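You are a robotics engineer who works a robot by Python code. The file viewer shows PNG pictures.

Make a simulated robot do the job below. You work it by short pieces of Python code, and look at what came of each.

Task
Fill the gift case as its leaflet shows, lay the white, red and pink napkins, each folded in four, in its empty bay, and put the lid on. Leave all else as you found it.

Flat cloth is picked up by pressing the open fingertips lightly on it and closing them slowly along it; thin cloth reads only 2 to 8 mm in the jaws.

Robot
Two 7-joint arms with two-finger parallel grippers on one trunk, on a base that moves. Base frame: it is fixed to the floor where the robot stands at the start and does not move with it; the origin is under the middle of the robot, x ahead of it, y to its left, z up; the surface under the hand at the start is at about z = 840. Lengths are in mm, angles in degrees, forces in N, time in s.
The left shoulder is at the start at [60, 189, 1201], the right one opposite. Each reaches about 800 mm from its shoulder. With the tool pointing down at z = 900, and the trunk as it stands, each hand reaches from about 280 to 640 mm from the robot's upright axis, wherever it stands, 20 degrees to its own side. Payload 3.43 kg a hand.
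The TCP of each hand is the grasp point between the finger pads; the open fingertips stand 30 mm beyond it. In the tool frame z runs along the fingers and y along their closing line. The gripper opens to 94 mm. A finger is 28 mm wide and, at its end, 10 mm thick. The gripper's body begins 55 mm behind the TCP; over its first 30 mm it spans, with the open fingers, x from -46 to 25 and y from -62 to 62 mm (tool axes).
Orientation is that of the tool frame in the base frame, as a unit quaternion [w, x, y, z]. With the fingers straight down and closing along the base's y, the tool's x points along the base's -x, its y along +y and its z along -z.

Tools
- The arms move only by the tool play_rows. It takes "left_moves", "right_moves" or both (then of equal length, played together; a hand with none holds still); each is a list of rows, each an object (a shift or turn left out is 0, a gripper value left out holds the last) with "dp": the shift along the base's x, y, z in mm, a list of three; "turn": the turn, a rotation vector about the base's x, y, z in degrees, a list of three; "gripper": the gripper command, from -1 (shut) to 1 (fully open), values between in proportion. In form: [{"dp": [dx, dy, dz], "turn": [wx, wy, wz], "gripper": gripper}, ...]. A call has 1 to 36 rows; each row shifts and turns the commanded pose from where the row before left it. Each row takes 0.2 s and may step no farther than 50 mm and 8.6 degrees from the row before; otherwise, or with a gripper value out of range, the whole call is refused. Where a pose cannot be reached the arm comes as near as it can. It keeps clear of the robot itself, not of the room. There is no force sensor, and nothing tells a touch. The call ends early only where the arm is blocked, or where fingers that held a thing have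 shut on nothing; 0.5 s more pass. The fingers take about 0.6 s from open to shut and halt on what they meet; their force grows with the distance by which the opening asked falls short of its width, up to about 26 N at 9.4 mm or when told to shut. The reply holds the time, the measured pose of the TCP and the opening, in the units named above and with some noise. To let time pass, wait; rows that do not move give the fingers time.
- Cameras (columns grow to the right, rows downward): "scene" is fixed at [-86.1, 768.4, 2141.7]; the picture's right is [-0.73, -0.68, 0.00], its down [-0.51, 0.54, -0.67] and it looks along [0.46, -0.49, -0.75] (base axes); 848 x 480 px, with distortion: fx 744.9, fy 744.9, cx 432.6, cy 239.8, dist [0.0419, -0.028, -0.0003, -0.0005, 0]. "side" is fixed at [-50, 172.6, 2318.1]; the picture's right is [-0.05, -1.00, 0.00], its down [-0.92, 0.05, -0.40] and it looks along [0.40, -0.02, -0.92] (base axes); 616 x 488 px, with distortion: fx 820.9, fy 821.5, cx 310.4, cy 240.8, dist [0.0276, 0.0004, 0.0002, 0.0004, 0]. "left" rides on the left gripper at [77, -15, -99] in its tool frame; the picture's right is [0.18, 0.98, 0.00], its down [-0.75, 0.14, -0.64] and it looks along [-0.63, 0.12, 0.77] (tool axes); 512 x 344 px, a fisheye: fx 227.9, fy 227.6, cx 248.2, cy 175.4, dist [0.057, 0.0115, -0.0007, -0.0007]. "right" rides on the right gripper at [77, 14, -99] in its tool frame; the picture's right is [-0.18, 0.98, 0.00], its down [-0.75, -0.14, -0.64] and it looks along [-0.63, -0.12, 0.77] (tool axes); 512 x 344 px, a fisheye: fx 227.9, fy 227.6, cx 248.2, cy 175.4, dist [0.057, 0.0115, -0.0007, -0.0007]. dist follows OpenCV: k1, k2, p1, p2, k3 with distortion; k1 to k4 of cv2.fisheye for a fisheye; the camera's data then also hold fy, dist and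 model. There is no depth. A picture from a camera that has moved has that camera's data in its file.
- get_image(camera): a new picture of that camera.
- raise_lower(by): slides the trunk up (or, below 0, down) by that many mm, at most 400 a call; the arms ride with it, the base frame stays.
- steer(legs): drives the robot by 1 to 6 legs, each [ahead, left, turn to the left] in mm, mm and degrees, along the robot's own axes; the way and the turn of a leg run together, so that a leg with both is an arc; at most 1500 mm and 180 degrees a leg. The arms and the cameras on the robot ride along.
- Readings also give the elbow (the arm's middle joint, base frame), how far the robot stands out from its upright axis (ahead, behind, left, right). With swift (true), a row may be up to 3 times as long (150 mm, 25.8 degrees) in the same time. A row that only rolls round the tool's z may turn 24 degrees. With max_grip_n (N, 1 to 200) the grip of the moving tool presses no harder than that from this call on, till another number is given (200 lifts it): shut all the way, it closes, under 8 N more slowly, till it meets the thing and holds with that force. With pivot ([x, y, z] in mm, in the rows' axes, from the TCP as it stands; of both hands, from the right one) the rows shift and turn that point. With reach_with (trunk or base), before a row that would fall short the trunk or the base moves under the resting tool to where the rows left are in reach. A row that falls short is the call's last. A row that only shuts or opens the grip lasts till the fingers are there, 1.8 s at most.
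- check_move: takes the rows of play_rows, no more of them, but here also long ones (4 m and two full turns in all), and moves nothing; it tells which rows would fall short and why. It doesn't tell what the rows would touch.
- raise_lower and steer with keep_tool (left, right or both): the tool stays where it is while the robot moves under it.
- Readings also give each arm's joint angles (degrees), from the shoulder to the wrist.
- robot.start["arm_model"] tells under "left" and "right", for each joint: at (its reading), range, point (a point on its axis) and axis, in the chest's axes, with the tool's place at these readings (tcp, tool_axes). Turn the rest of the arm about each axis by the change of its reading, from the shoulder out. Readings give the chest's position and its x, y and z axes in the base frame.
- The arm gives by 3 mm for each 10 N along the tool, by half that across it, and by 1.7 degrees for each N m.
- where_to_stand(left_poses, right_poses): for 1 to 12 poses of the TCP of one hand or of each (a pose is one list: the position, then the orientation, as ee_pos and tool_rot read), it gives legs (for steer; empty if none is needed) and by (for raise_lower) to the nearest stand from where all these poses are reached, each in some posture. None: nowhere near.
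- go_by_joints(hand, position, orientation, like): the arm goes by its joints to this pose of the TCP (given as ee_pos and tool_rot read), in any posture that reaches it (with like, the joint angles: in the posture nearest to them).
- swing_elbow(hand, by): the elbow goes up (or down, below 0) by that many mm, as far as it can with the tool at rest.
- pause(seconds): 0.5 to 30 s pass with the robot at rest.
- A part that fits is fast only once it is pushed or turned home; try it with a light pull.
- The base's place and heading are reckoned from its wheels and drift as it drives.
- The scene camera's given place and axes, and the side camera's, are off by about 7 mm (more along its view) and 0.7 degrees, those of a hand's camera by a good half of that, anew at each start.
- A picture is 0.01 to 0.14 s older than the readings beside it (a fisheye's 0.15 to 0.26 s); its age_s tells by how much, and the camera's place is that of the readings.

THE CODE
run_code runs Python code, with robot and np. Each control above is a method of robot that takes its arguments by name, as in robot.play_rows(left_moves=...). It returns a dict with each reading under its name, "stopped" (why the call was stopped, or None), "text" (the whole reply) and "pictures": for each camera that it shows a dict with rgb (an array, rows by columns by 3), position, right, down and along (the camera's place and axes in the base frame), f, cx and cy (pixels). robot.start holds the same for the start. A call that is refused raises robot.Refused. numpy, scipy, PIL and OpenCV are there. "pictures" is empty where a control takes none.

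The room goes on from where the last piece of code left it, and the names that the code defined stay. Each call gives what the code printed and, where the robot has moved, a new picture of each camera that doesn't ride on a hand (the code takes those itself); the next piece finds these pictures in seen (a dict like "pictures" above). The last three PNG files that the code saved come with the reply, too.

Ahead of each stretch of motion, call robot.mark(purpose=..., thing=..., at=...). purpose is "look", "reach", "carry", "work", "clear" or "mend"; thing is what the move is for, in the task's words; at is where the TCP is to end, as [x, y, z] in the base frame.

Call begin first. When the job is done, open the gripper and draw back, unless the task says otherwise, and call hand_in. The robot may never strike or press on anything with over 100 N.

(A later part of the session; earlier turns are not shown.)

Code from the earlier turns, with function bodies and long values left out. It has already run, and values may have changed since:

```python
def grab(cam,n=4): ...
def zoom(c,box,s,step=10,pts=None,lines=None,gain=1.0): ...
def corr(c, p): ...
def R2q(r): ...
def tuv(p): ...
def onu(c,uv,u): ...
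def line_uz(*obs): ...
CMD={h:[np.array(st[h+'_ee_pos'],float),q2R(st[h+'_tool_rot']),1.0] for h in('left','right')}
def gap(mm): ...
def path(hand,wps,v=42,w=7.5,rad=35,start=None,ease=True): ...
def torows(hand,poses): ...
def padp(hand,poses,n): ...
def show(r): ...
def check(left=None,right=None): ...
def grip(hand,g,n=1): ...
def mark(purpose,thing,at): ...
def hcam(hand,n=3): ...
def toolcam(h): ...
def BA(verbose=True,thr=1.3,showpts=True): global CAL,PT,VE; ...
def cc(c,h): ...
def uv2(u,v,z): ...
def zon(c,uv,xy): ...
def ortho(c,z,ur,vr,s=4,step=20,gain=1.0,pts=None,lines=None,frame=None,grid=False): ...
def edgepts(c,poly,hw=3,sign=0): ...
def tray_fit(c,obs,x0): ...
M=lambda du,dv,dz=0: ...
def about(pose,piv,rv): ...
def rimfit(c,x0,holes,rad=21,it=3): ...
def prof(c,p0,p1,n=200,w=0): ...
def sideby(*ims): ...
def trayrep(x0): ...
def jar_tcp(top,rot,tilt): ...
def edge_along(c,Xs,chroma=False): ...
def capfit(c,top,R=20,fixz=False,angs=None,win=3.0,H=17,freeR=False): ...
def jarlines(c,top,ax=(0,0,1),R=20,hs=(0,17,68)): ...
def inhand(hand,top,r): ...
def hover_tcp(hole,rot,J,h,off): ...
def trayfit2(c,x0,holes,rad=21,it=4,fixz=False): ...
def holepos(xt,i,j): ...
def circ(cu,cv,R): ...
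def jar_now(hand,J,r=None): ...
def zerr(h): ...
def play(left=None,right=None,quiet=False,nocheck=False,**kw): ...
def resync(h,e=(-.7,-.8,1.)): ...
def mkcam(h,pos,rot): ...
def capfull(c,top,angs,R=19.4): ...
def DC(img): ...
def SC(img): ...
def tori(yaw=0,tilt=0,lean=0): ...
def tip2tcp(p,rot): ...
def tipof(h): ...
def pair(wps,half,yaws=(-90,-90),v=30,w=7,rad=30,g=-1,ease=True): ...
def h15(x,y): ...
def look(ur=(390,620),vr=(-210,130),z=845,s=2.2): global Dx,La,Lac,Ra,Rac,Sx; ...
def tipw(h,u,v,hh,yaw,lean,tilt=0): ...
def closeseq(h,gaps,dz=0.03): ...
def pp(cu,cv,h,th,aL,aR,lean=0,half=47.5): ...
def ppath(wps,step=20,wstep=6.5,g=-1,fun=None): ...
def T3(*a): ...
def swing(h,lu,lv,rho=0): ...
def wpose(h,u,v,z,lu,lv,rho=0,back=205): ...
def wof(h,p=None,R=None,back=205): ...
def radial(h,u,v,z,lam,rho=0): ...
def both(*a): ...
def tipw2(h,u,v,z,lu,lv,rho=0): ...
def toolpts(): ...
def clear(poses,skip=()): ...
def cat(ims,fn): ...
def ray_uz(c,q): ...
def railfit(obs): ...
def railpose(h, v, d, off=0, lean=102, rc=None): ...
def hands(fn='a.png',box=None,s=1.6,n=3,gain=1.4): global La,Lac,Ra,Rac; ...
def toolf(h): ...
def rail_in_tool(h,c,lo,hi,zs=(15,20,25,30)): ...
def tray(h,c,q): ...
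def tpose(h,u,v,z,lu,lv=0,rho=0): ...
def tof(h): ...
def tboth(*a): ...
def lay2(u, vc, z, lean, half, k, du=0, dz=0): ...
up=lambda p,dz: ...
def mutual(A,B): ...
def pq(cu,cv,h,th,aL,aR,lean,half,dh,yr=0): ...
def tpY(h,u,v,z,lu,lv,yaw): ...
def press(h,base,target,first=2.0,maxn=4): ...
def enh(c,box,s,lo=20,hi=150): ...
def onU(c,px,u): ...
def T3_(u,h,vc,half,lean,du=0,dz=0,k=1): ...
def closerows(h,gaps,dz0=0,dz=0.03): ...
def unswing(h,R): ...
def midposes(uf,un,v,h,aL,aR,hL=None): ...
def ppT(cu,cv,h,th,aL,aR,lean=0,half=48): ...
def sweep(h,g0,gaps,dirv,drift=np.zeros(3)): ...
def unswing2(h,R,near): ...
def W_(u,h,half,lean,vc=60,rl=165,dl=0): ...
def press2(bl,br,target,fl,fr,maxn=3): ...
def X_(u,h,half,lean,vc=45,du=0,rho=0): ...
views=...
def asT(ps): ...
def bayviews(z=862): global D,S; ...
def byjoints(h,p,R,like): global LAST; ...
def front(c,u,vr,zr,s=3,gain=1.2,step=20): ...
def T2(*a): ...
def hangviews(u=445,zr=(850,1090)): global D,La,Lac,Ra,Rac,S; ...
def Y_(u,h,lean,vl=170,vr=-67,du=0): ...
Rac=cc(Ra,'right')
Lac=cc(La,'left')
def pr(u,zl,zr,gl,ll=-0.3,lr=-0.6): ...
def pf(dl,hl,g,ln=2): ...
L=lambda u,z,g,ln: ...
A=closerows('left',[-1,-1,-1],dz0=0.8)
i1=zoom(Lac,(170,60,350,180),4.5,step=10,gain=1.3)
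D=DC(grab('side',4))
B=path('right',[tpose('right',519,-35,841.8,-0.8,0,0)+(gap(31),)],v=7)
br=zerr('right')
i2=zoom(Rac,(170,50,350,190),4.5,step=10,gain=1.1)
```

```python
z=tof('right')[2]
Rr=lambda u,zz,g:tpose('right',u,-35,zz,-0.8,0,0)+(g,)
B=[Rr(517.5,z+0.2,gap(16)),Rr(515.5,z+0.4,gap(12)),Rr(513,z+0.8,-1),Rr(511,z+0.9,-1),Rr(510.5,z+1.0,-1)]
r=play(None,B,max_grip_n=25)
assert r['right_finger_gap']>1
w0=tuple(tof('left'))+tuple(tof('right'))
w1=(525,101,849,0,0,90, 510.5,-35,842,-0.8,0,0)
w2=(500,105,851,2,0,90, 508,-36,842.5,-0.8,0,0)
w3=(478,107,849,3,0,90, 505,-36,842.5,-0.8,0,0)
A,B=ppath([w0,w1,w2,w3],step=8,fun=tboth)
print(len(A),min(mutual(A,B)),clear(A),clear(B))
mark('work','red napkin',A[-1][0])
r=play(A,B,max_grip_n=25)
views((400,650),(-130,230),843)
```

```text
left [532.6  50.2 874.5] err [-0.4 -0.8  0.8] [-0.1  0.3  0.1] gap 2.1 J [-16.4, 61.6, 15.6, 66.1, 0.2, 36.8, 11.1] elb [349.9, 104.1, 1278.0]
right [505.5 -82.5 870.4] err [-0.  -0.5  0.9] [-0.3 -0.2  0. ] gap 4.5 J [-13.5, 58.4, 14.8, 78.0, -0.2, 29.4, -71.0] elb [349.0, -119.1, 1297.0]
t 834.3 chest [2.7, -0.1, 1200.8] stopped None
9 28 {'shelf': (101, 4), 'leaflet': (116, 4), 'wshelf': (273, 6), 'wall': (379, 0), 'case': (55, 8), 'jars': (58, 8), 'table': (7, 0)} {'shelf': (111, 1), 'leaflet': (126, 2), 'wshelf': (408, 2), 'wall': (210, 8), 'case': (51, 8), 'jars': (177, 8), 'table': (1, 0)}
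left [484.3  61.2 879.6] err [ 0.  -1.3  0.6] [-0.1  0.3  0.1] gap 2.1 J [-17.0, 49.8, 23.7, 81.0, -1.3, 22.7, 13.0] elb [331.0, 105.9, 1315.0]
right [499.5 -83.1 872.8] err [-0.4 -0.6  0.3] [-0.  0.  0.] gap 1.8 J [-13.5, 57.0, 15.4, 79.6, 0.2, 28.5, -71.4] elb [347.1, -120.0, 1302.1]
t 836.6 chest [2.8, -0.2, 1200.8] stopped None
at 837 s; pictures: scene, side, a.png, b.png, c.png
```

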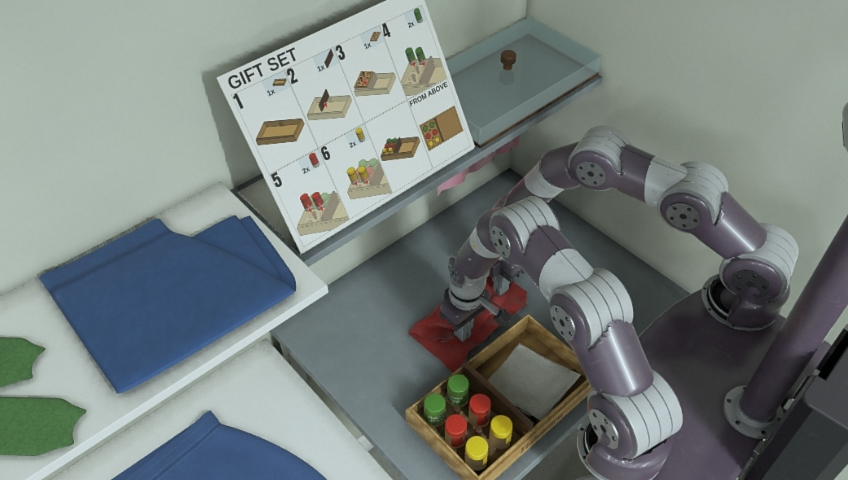

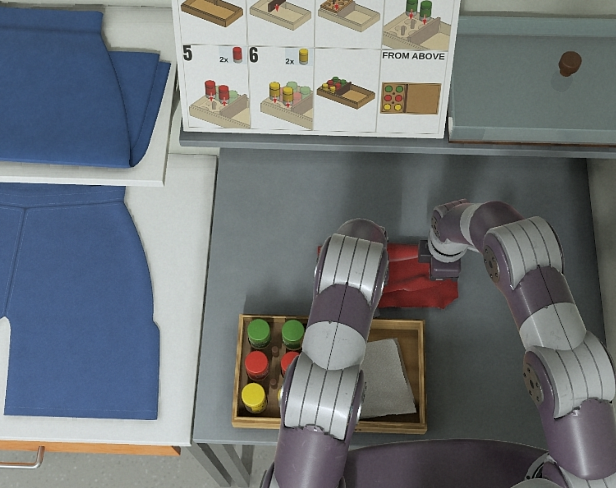

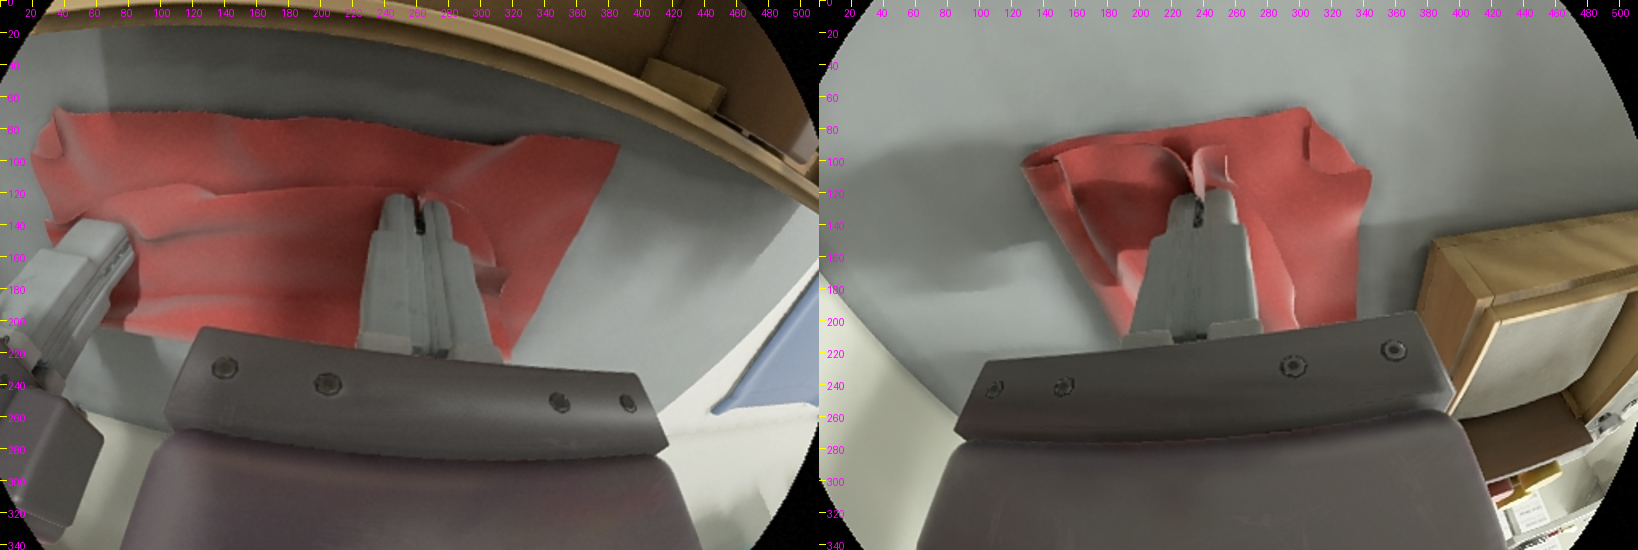

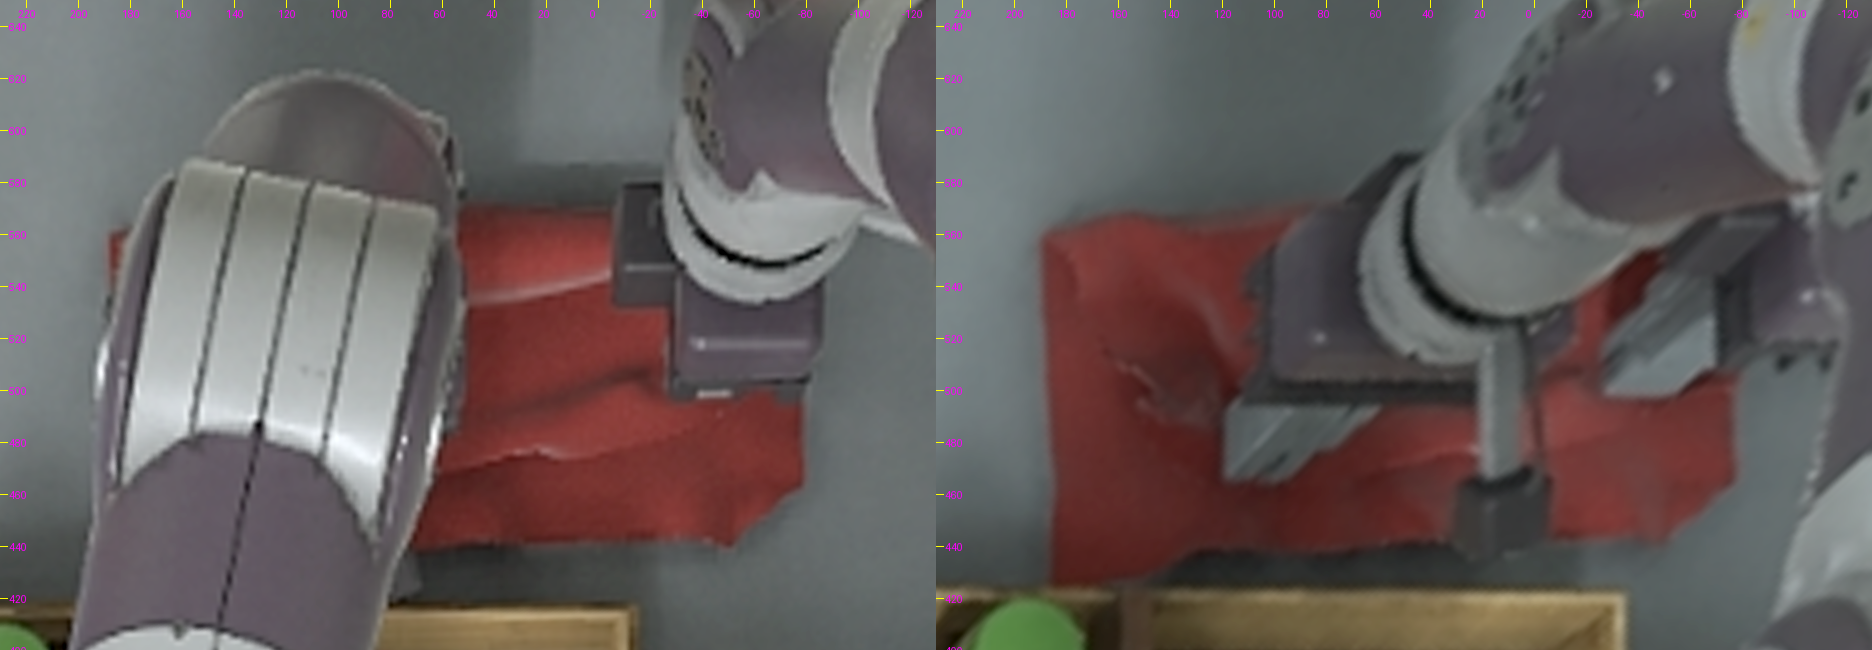

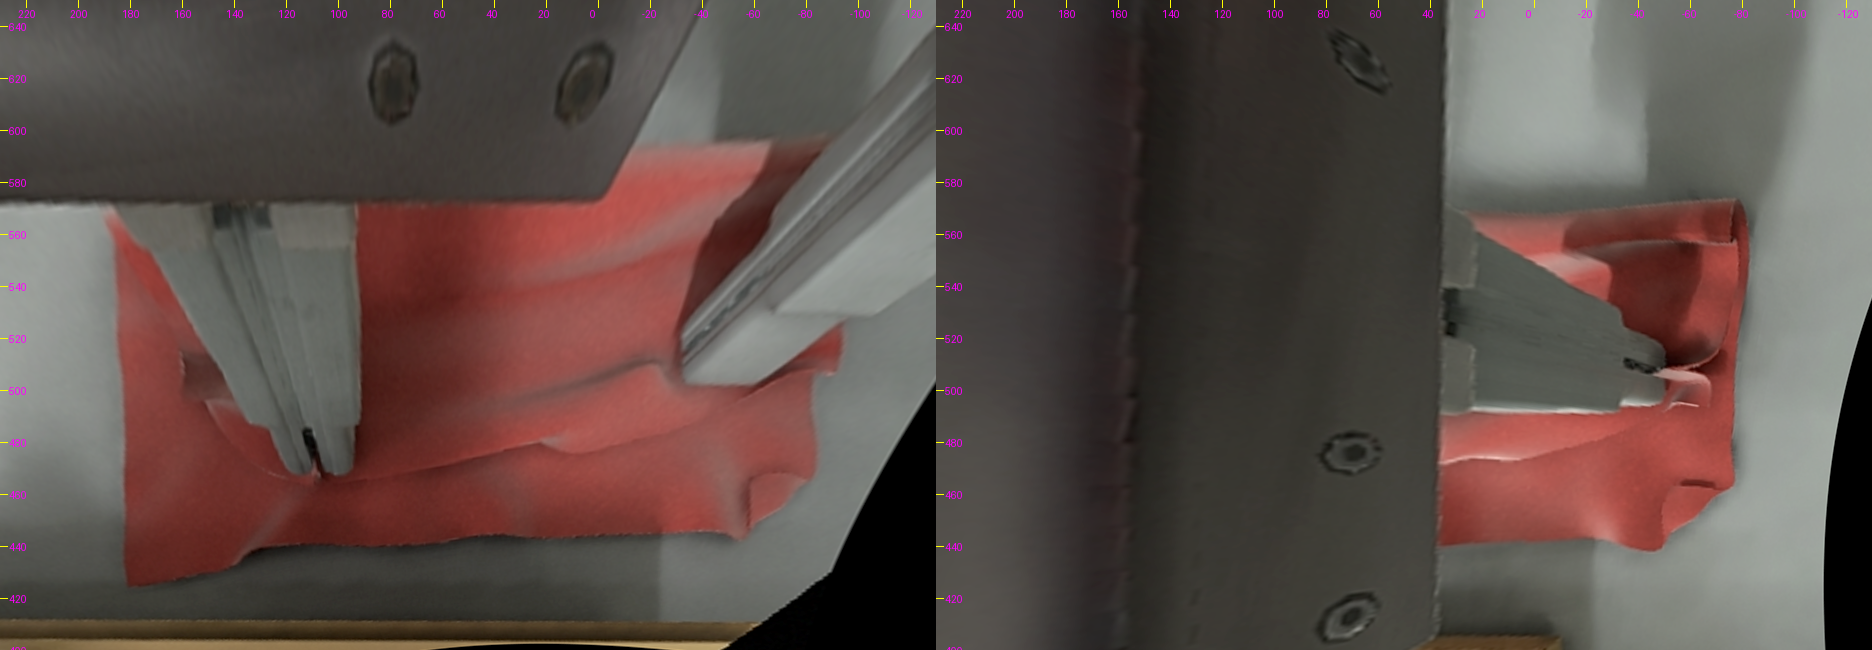

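```python
w0=tuple(tof('left'))+tuple(tof('right'))
w1=(469,109,851,2,0,90, 496,-36,843,-0.8,0,0)
w2=(468,109,842.8,0,0,90, 496,-36,838.7,-0.6,0,0)
A,B=ppath([w0,w1,w2],step=5,fun=tboth)
for dv,du,g in [(3,-3,-1),(6.5,-6,gap(14)),(10,-9,gap(21)),(13,-12,gap(27)),(16,-14,gap(33))]:
    A.append(tpose('left',468,109+dv,842.8,0,0,90)+(g if g==-1 else gap(2+2*dv),))
    B.append(tpose('right',496+du,-36,838.7,-0.6,0,0)+(g if g==-1 else gap(2-2*du),))
print(min(mutual(A,B)),clear(A),clear(B))
r=play(A,B,max_grip_n=25)
views((400,650),(-130,230),843)
```

```text
36 {'shelf': (108, 0), 'leaflet': (122, 0), 'wshelf': (260, 9), 'wall': (387, 0), 'case': (47, 6), 'jars': (47, 9), 'table': (3, 9)} {'shelf': (111, 2), 'leaflet': (126, 1), 'wshelf': (408, 0), 'wall': (210, 9), 'case': (34, 9), 'jars': (171, 8), 'table': (0, 3)}
left [477.3  80.4 874.1] err [-0.2 -0.8  1.3] [-0.5  0.   0.1] gap 34.2 J [-14.4, 50.5, 23.8, 81.0, 0.9, 24.5, 8.5] elb [336.0, 117.9, 1312.1]
right [477.1 -81.5 869.9] err [ 0.2 -1.1  1.2] [ 0.  -0.2  0. ] gap 29.8 J [-14.4, 54.0, 18.1, 84.3, 0.2, 23.9, -70.5] elb [341.2, -115.9, 1310.1]
t 838.9 chest [2.2, -0.0, 1200.8] stopped None
at 839 s; pictures: scene, side, a.png, b.png, c.png
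```

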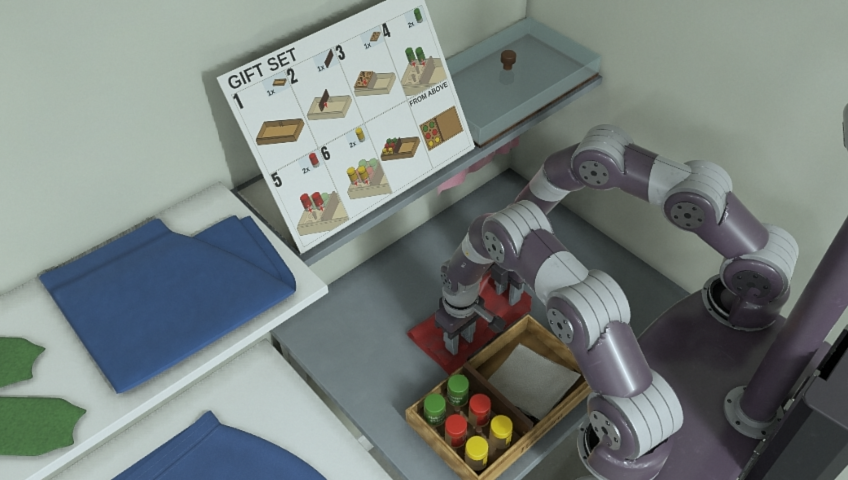

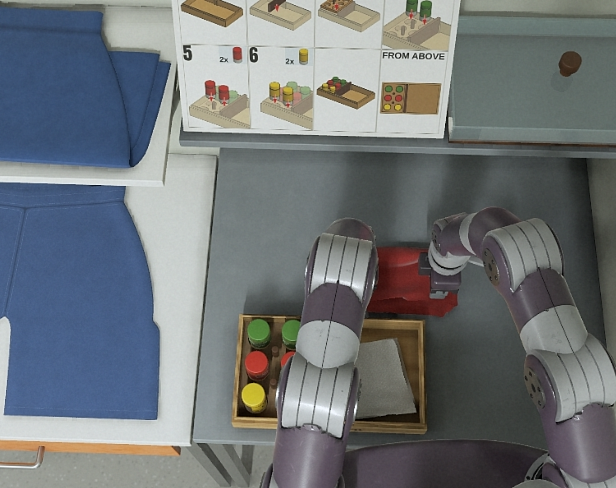

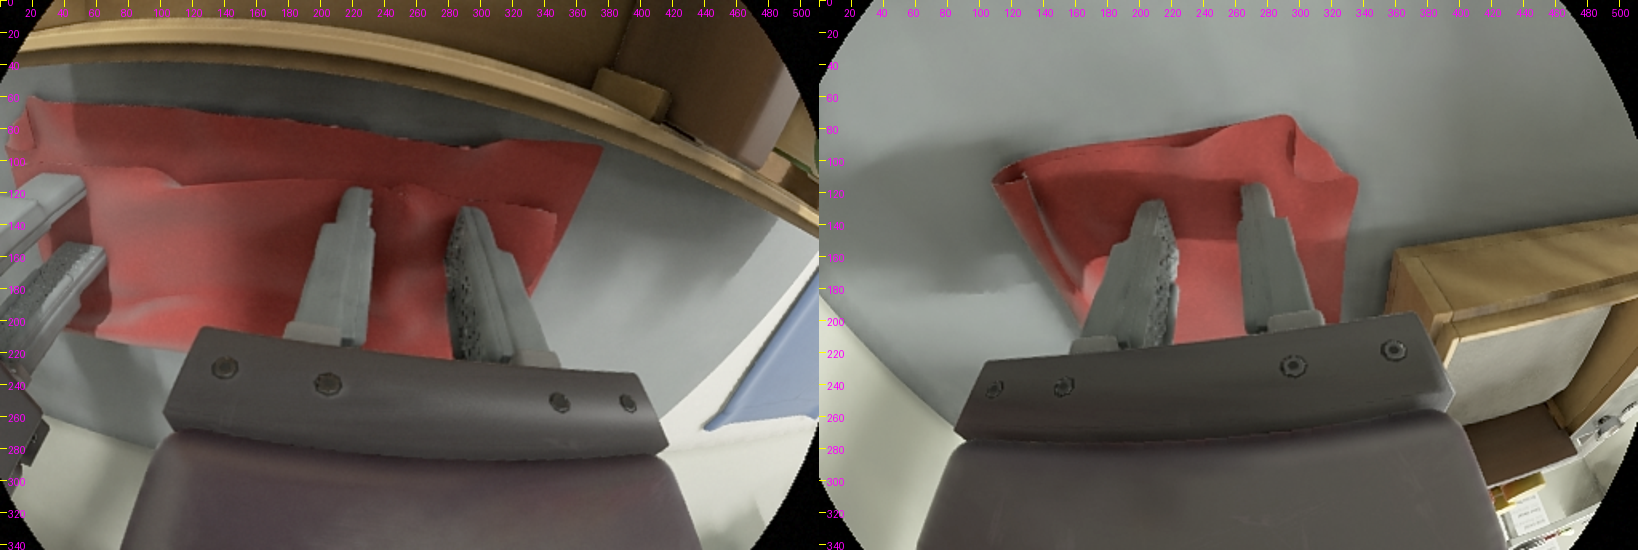

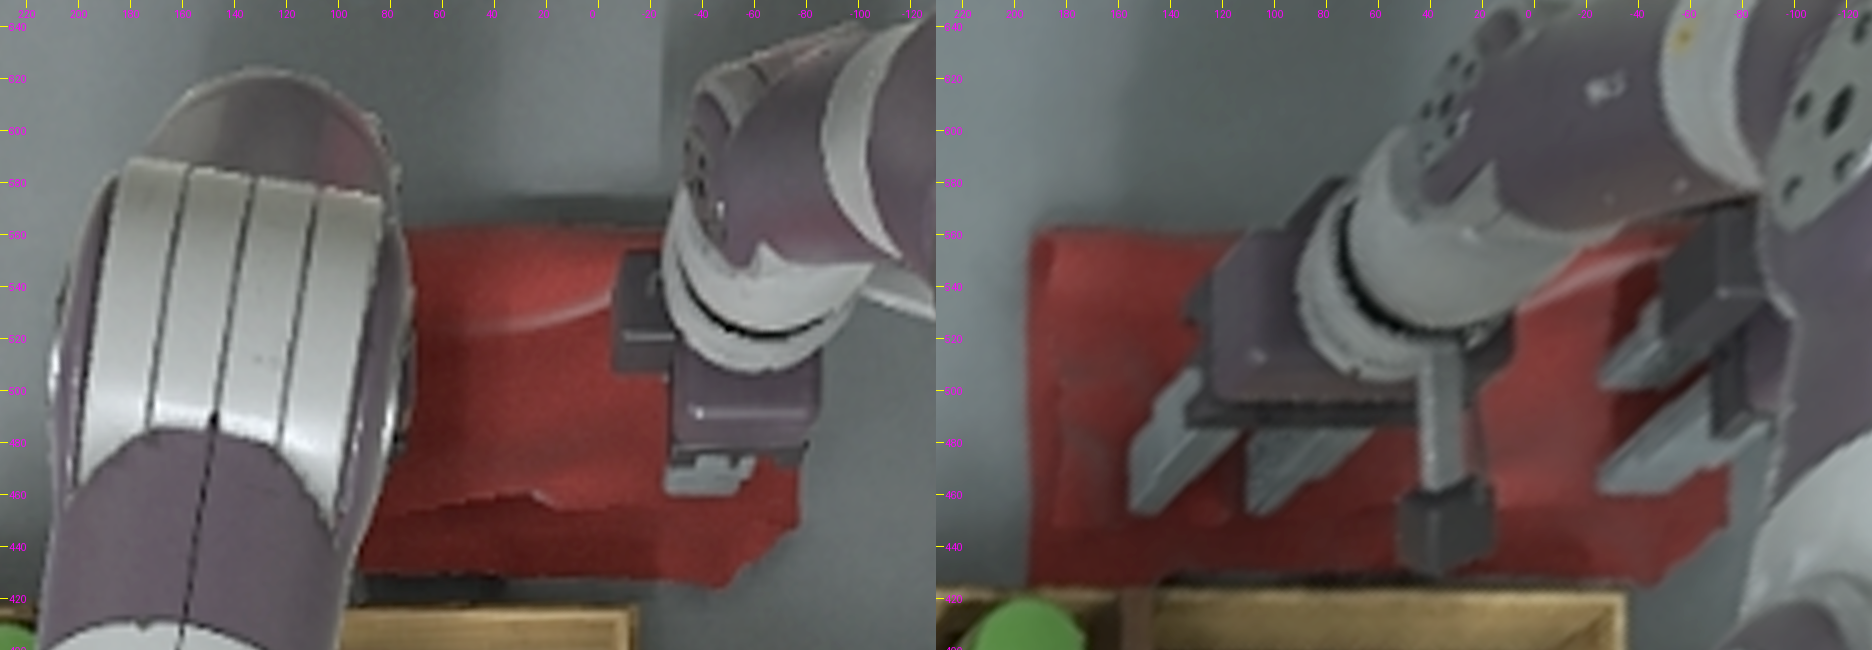

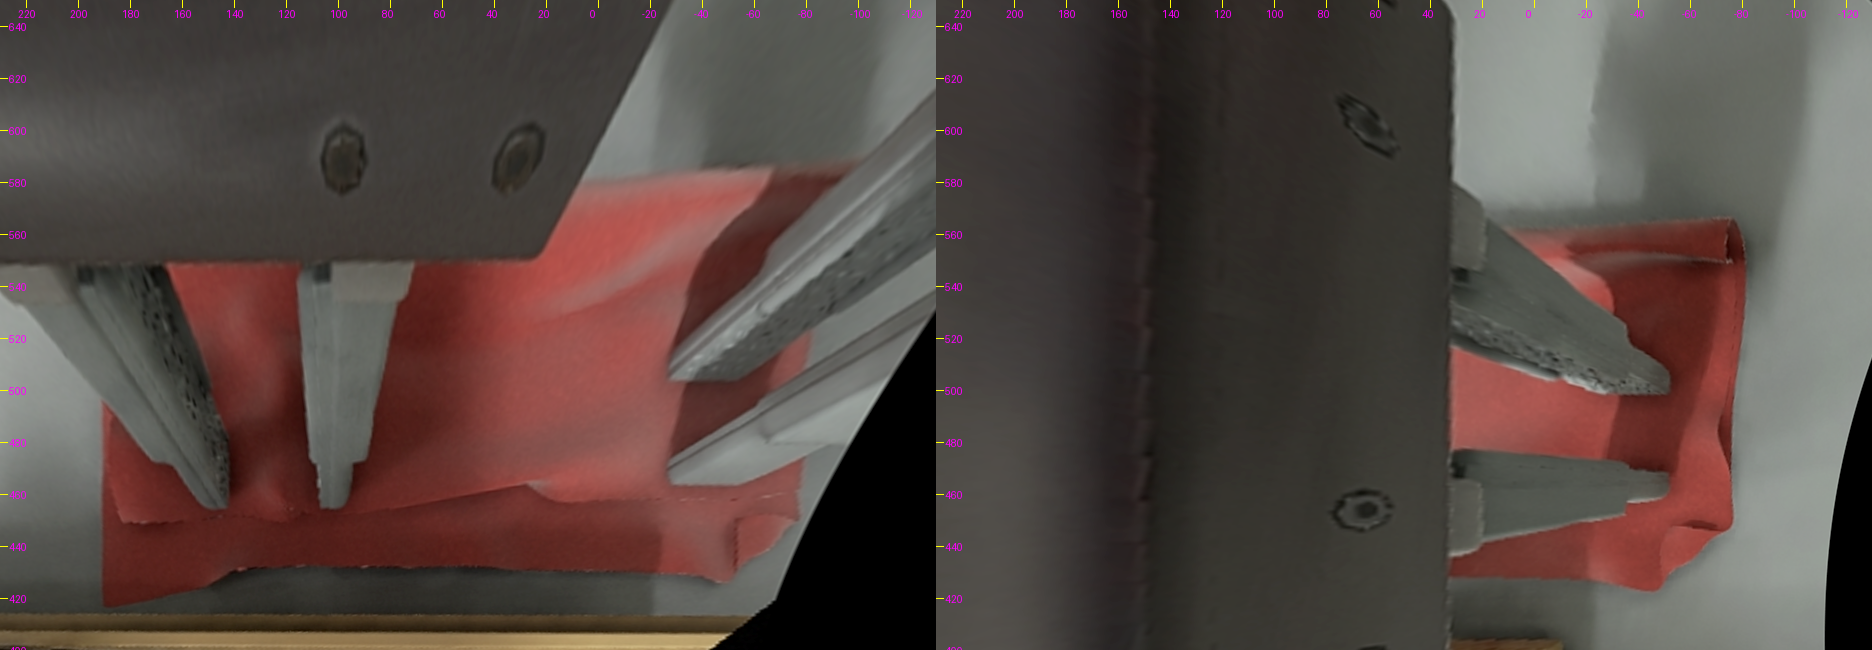

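```python
mark('reach','red napkin',tpose('right',459,48,840,9,0,-90)[0])
A=path('left',[tpose('left',470,128,868,0,0,86)+(gap(35),),tpose('left',500,170,900,3,0,15)+(gap(35),),tpose('left',548,172,898,3,0,-65)+(gap(35),)],v=25,w=20,rad=15)
A=path('left',[tpose('left',470,128,868,0,0,86)+(gap(35),),tpose('left',500,170,900,3,0,15)+(gap(35),),tpose('left',548,172,898,3,0,-65)+(gap(35),)],v=25,w=8.3,rad=15)
B=path('right',[tpose('right',482,-36,864,0,0,-4)+(gap(33),),tpose('right',472,-25,882,5,0,-45)+(gap(35),),tpose('right',464,5,884,9,0,-80)+(gap(35),),tpose('right',459,48,874,9,0,-90)+(gap(35),)],v=7,w=8,rad=12)
print(len(A),len(B),mutual(A,B),clear(A),clear(B),check(A,B)[:300])
```

```text
21 21 [58, 56, 53, 52, 54, 59, 53, 46, 45, 48, 54, 60, 61, 55, 52, 49, 47, 46, 45, 42, 41] {'shelf': (51, 12), 'leaflet': (66, 12), 'wshelf': (194, 19), 'wall': (403, 1), 'case': (47, 0), 'jars': (57, 0), 'table': (16, 0)} {'shelf': (85, 6), 'leaflet': (100, 8), 'wshelf': (324, 20), 'wall': (207, 4), 'case': (35, 20), 'jars': (84, 20), 'table': (2, 0)} every row is in reach
at 839 s; pictures: scene, side
```

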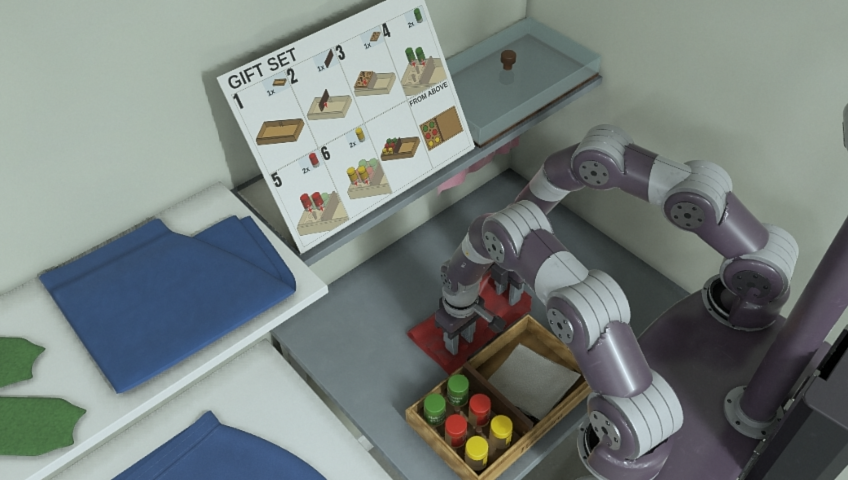

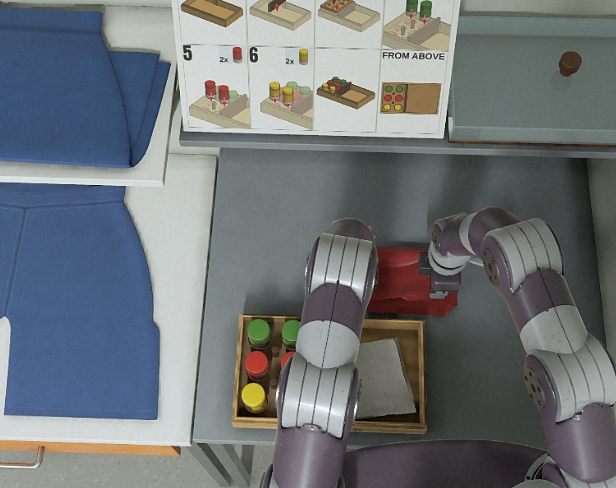

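```python
r=play(A,B,max_grip_n=25)
views((400,650),(-130,230),843)
```

```text
left [560.1 120.4 928.5] err [ 0.1 -0.4  0.5] [ 0.  -0.1 -0.2] gap 34.2 J [-7.9, 53.1, 18.6, 67.7, -0.3, 37.5, -152.4] elb [346.0, 149.0, 1317.0]
right [455.9   5.8 904. ] err [-0.9 -0.   0.4] [0.1 0.2 0.2] gap 36.2 J [-28.6, 44.7, 24.4, 87.3, -17.2, 16.9, 49.9] elb [299.2, -58.8, 1341.9]
t 843.5 chest [2.7, 0.6, 1204.6] stopped None
at 843 s; pictures: scene, side, a.png, b.png, c.png
```

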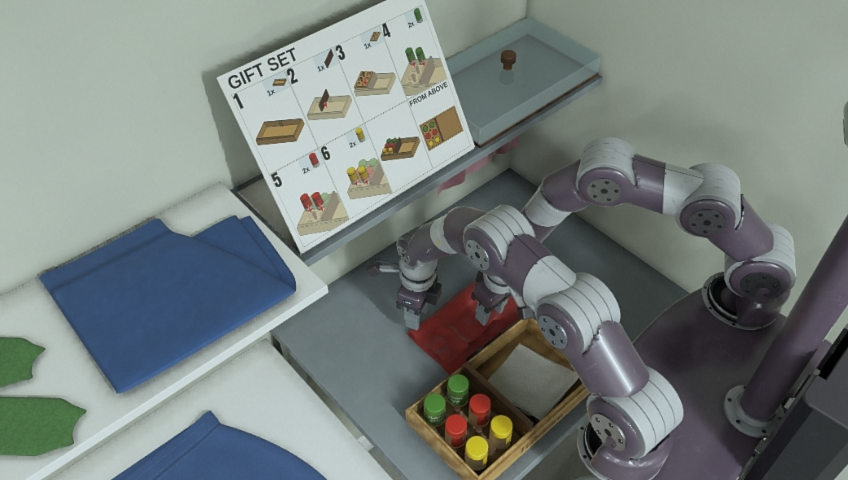

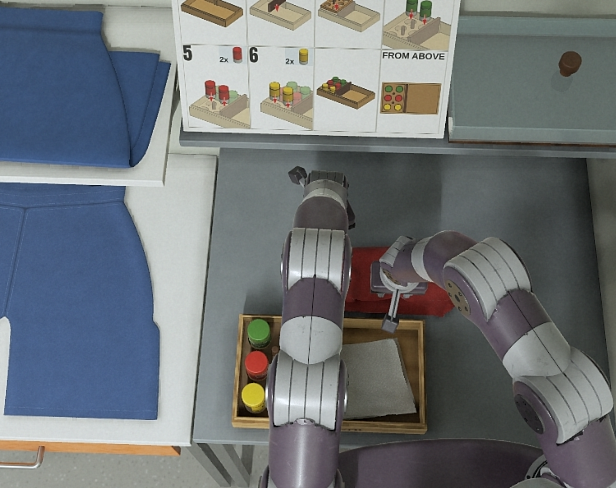

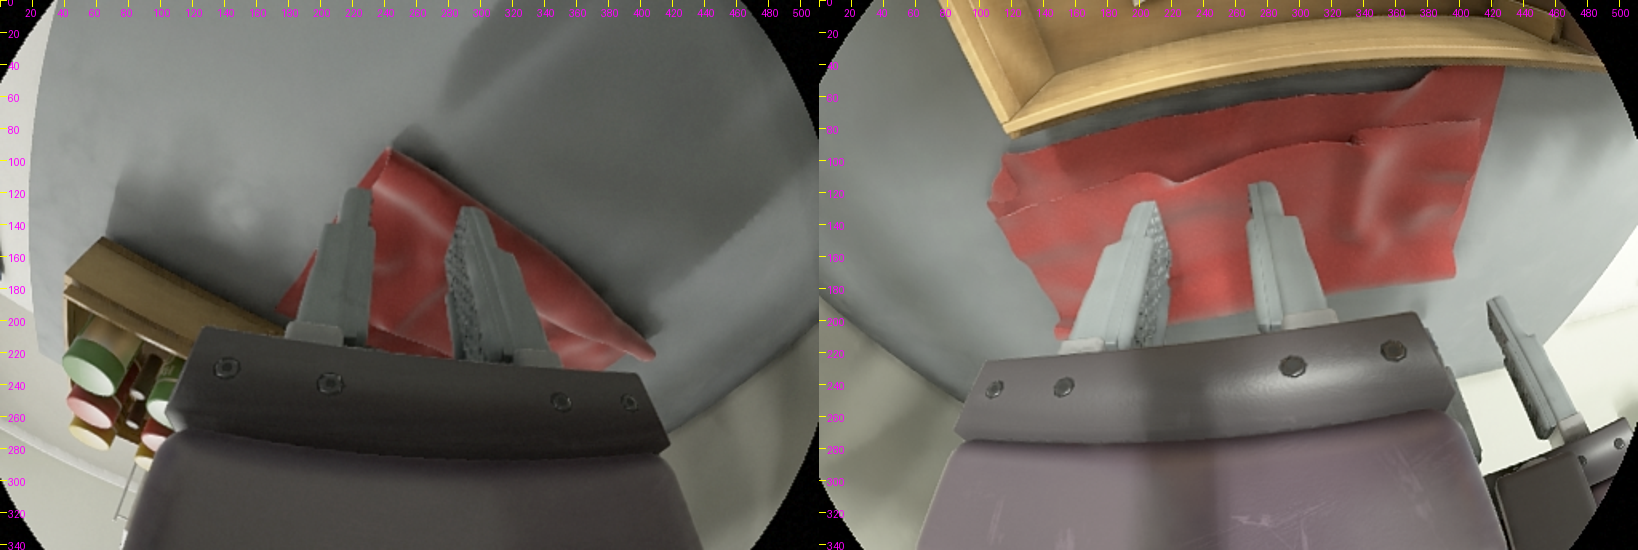

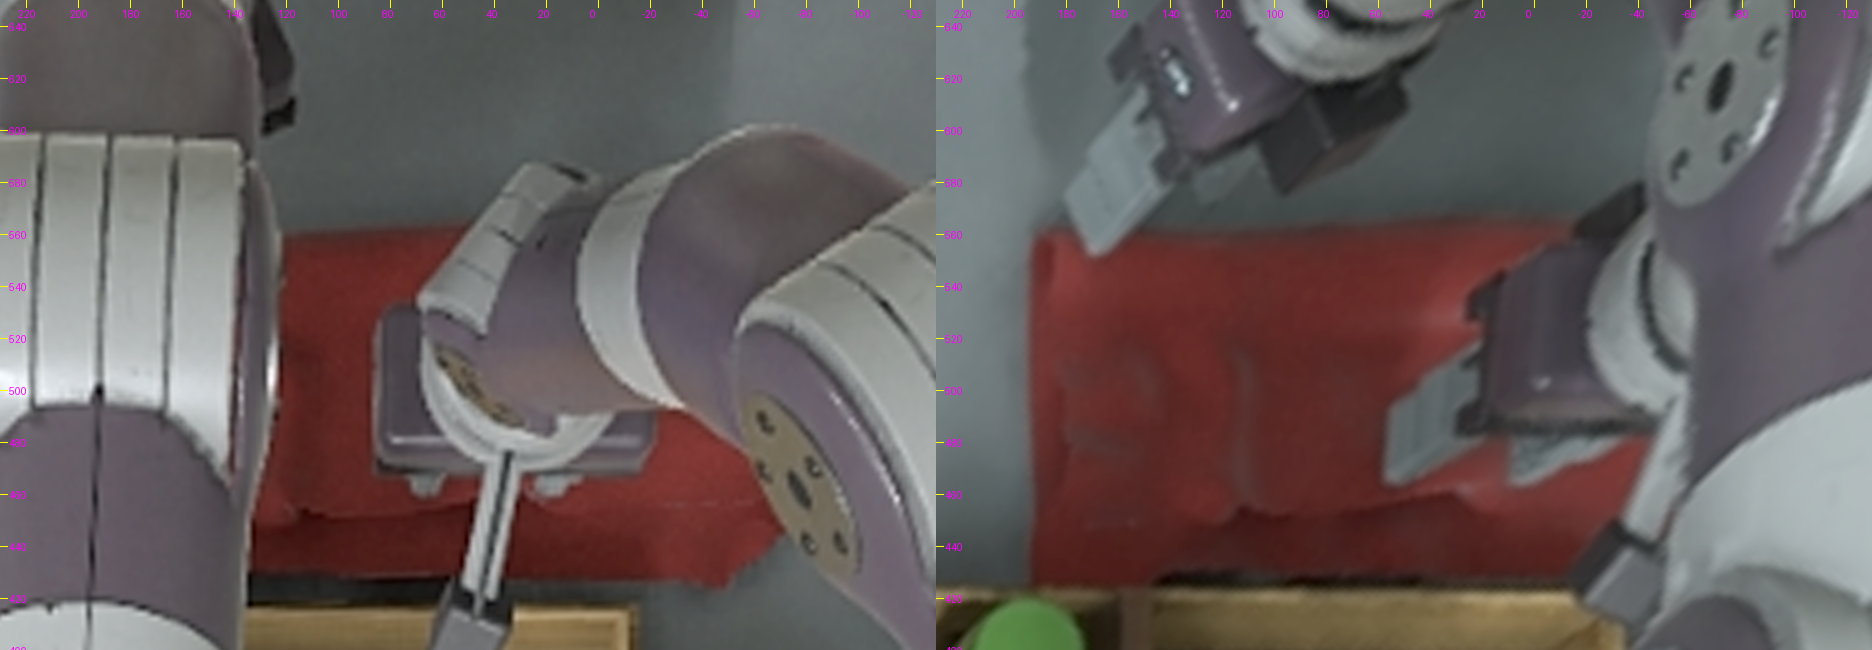

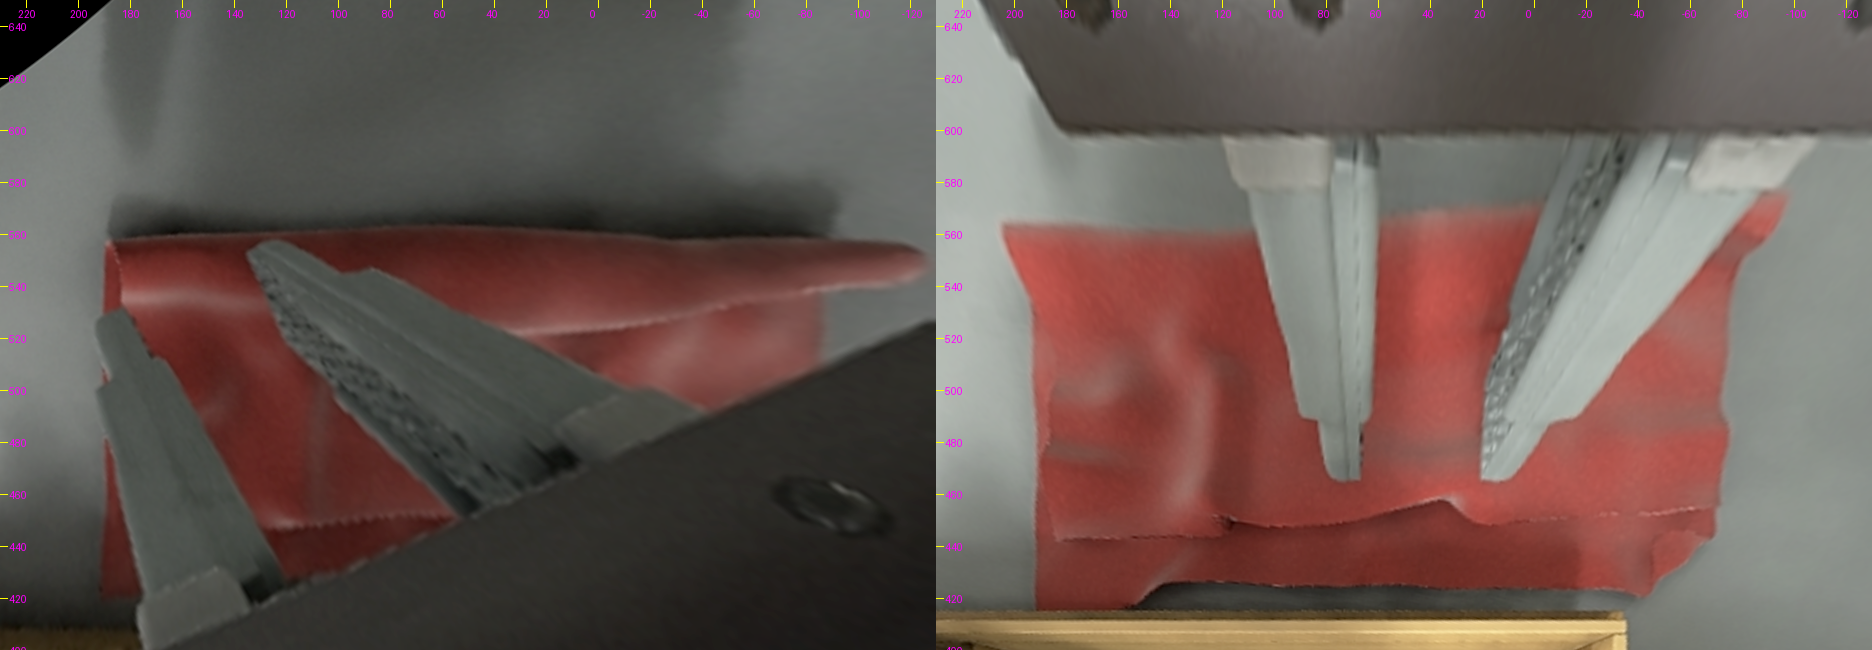

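```python
B=path('right',[tpose('right',456,49,843.5,9,0,-90)+(gap(35),)],v=12)
print(clear(B),min(mutual([CMD['left']],B)))
r=play(None,B,max_grip_n=25,quiet=True)
br=zerr('right'); print(br)
press('right',br,1.5,first=3.2,maxn=2)
r=play(None,closerows('right',[31,27,23,19]),max_grip_n=25)
hands('a.png'); i2=zoom(Rac,(150,50,350,190),4.5,step=10,gain=1.2); cat([i2,zoom(Lac,(150,100,430,240),3,step=20,gain=1.4)],'a.png')
```

```text
{'shelf': (117, 0), 'leaflet': (128, 0), 'wshelf': (325, 0), 'wall': (327, 0), 'case': (27, 3), 'jars': (73, 3), 'table': (1, 3)} 44
0.06934978214587773
right cmd 869.9 rep 871.2 over 1.2
left [559.9 120.6 928.5] err [-0.1 -0.2  0.5] [-0.  -0.1 -0.1] gap 34.2 J [-7.9, 53.1, 18.6, 67.6, -0.2, 37.5, -152.4] elb [346.0, 149.0, 1317.0]
right [453.4   7.2 871.3] err [-0.5  0.1  1.5] [-0.1  0.   0.2] gap 19.4 J [-28.9, 48.9, 26.7, 83.6, -21.3, 14.2, 54.4] elb [307.2, -51.9, 1316.1]
t 856.4 chest [2.4, 0.7, 1204.6] stopped None
at 856 s; pictures: scene, side, a.png
```

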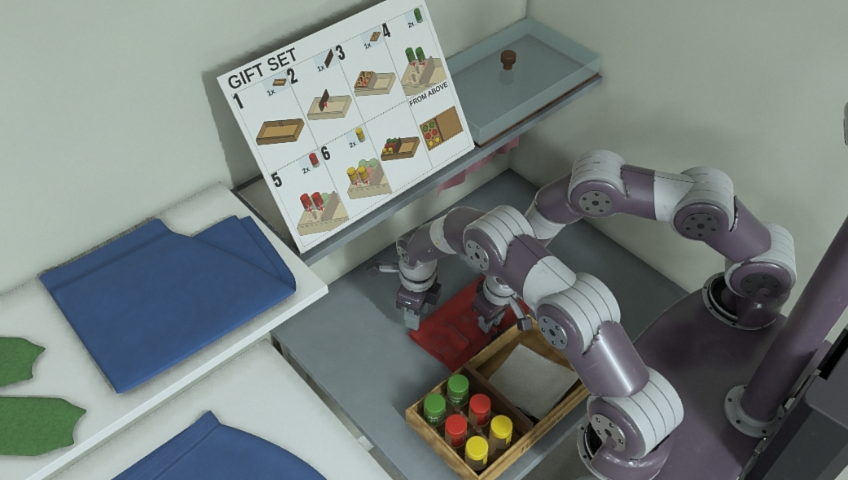

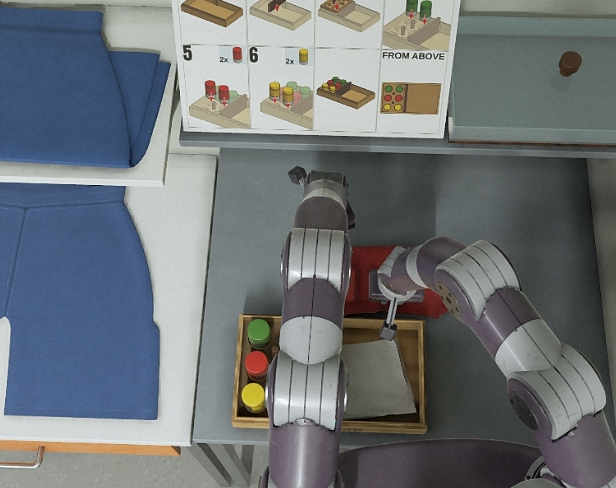

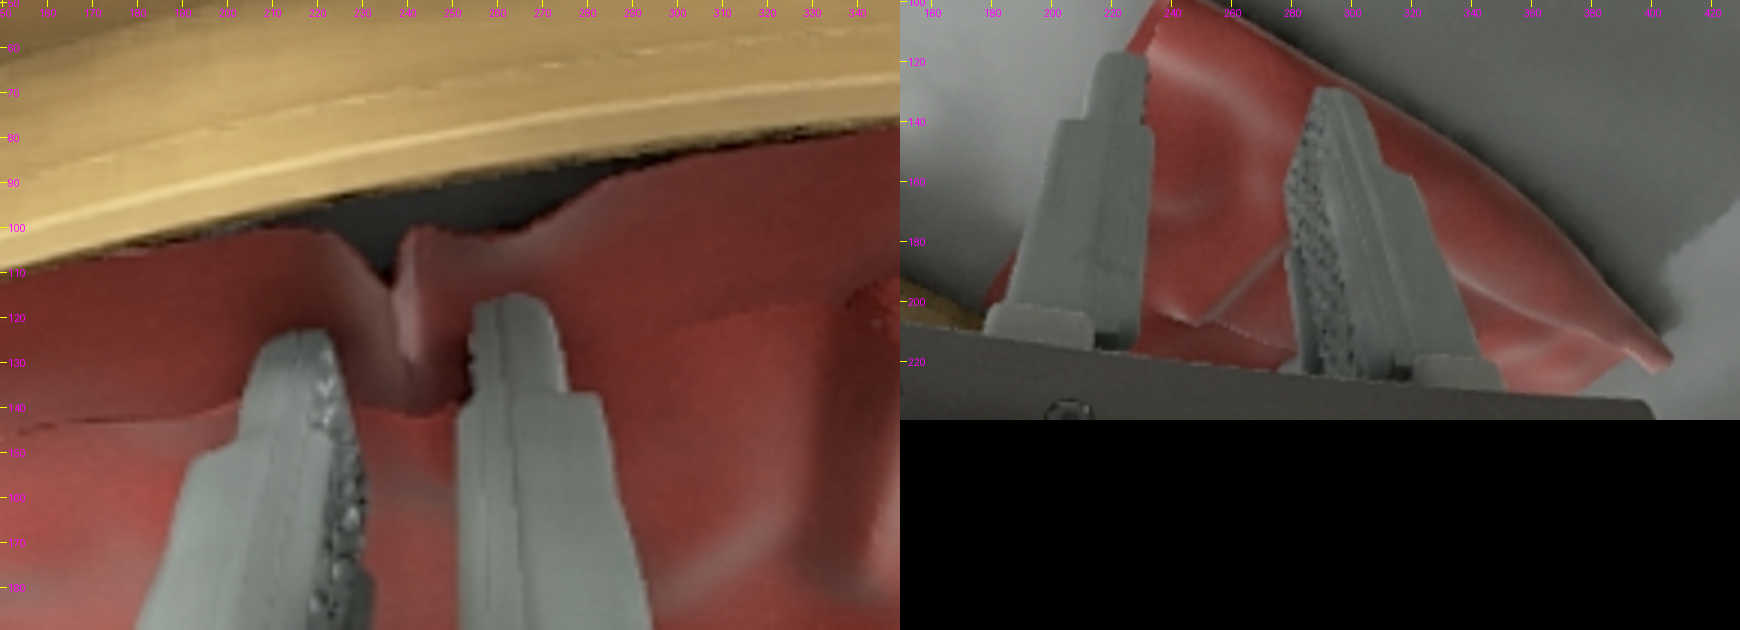

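```python
r=play(None,closerows('right',[15,12],dz0=0.1)+closerows('right',[-1,-1,-1],dz0=0.7),max_grip_n=25)
hands('a.png'); i2=zoom(Rac,(150,50,350,190),4.5,step=10,gain=1.2); cat([i2],'a.png')
```

```text
left [559.9 120.5 928.5] err [-0.1 -0.3  0.5] [-0.  -0.1 -0.1] gap 34.2 J [-7.9, 53.1, 18.6, 67.6, -0.2, 37.5, -152.4] elb [346.0, 149.0, 1317.0]
right [453.6   6.6 872.1] err [-0.3 -0.5  1.6] [ 0.1 -0.1  0. ] gap 3.5 J [-28.8, 48.7, 26.7, 83.8, -21.1, 14.0, 54.2] elb [307.1, -53.0, 1315.9]
t 862.6 chest [2.5, 0.6, 1204.6] stopped None
at 863 s; pictures: scene, side, a.png
```

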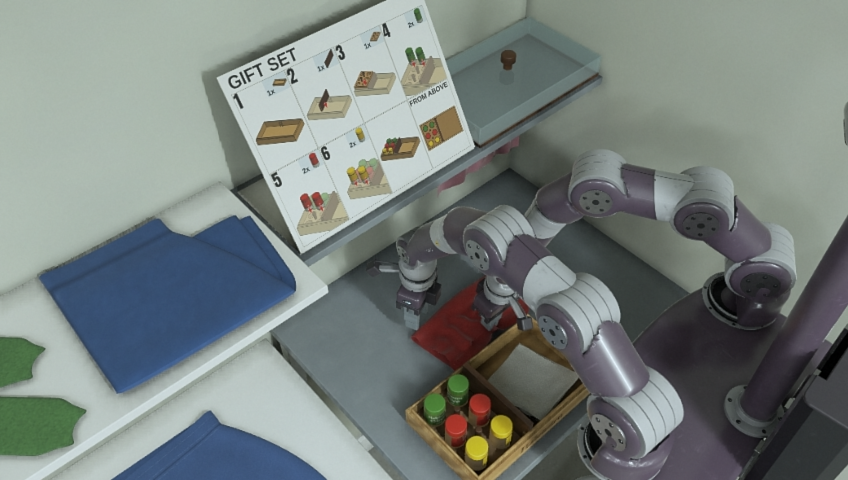

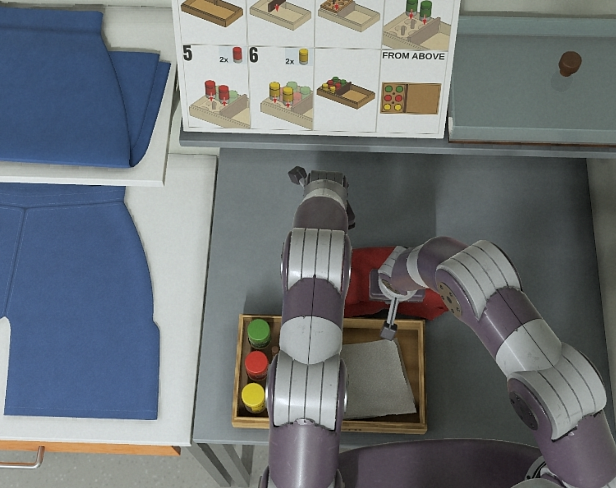

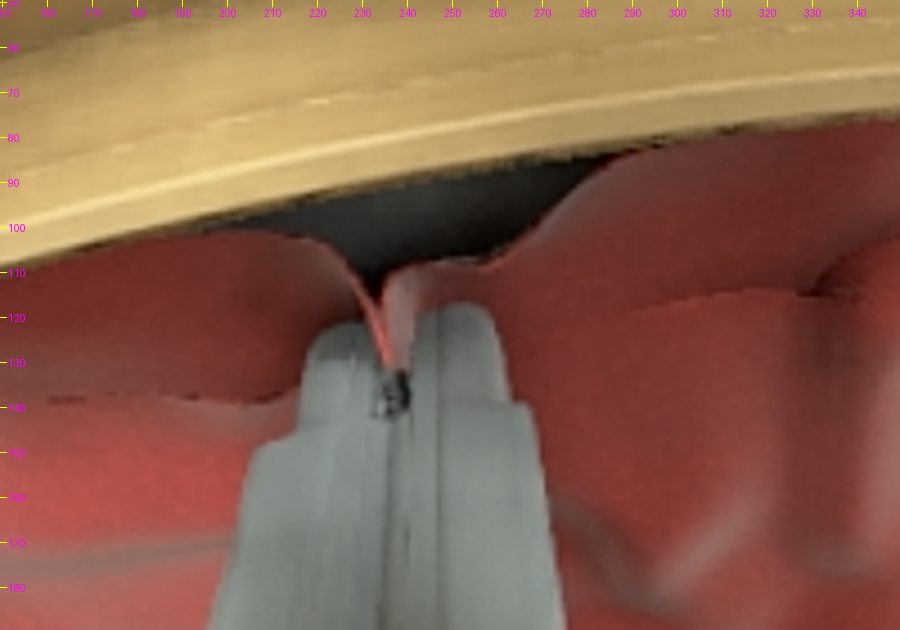

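```python
A=path('left',[tpose('left',560,110,892,0,0,-80)+(gap(35),),tpose('left',556,56,880,-1,0,-87)+(gap(35),),tpose('left',553,49,868,-1,0,-87)+(gap(35),)],v=22,w=6,rad=12)
B=path('right',[tpose('right',454,49,845,14,0,-90)+(-1,)],v=10,w=2.5)
print(len(A),len(B),mutual(A,B),clear(A),clear(B),check(A,B)[:300])
Af=[tpose('left',553,49,842,-1,0,-87)+(gap(35),)]
print(mutual(Af,B[-1:]))
```

```text
8 4 [55, 56, 57, 59, 48, 40, 37, 31] {'shelf': (54, 0), 'leaflet': (69, 0), 'wshelf': (204, 0), 'wall': (326, 7), 'case': (113, 0), 'jars': (110, 0), 'table': (28, 7)} {'shelf': (142, 0), 'leaflet': (153, 0), 'wshelf': (336, 0), 'wall': (328, 2), 'case': (20, 3), 'jars': (70, 3), 'table': (0, 0)} every row is in reach
[29]
at 863 s; pictures: scene, side
```

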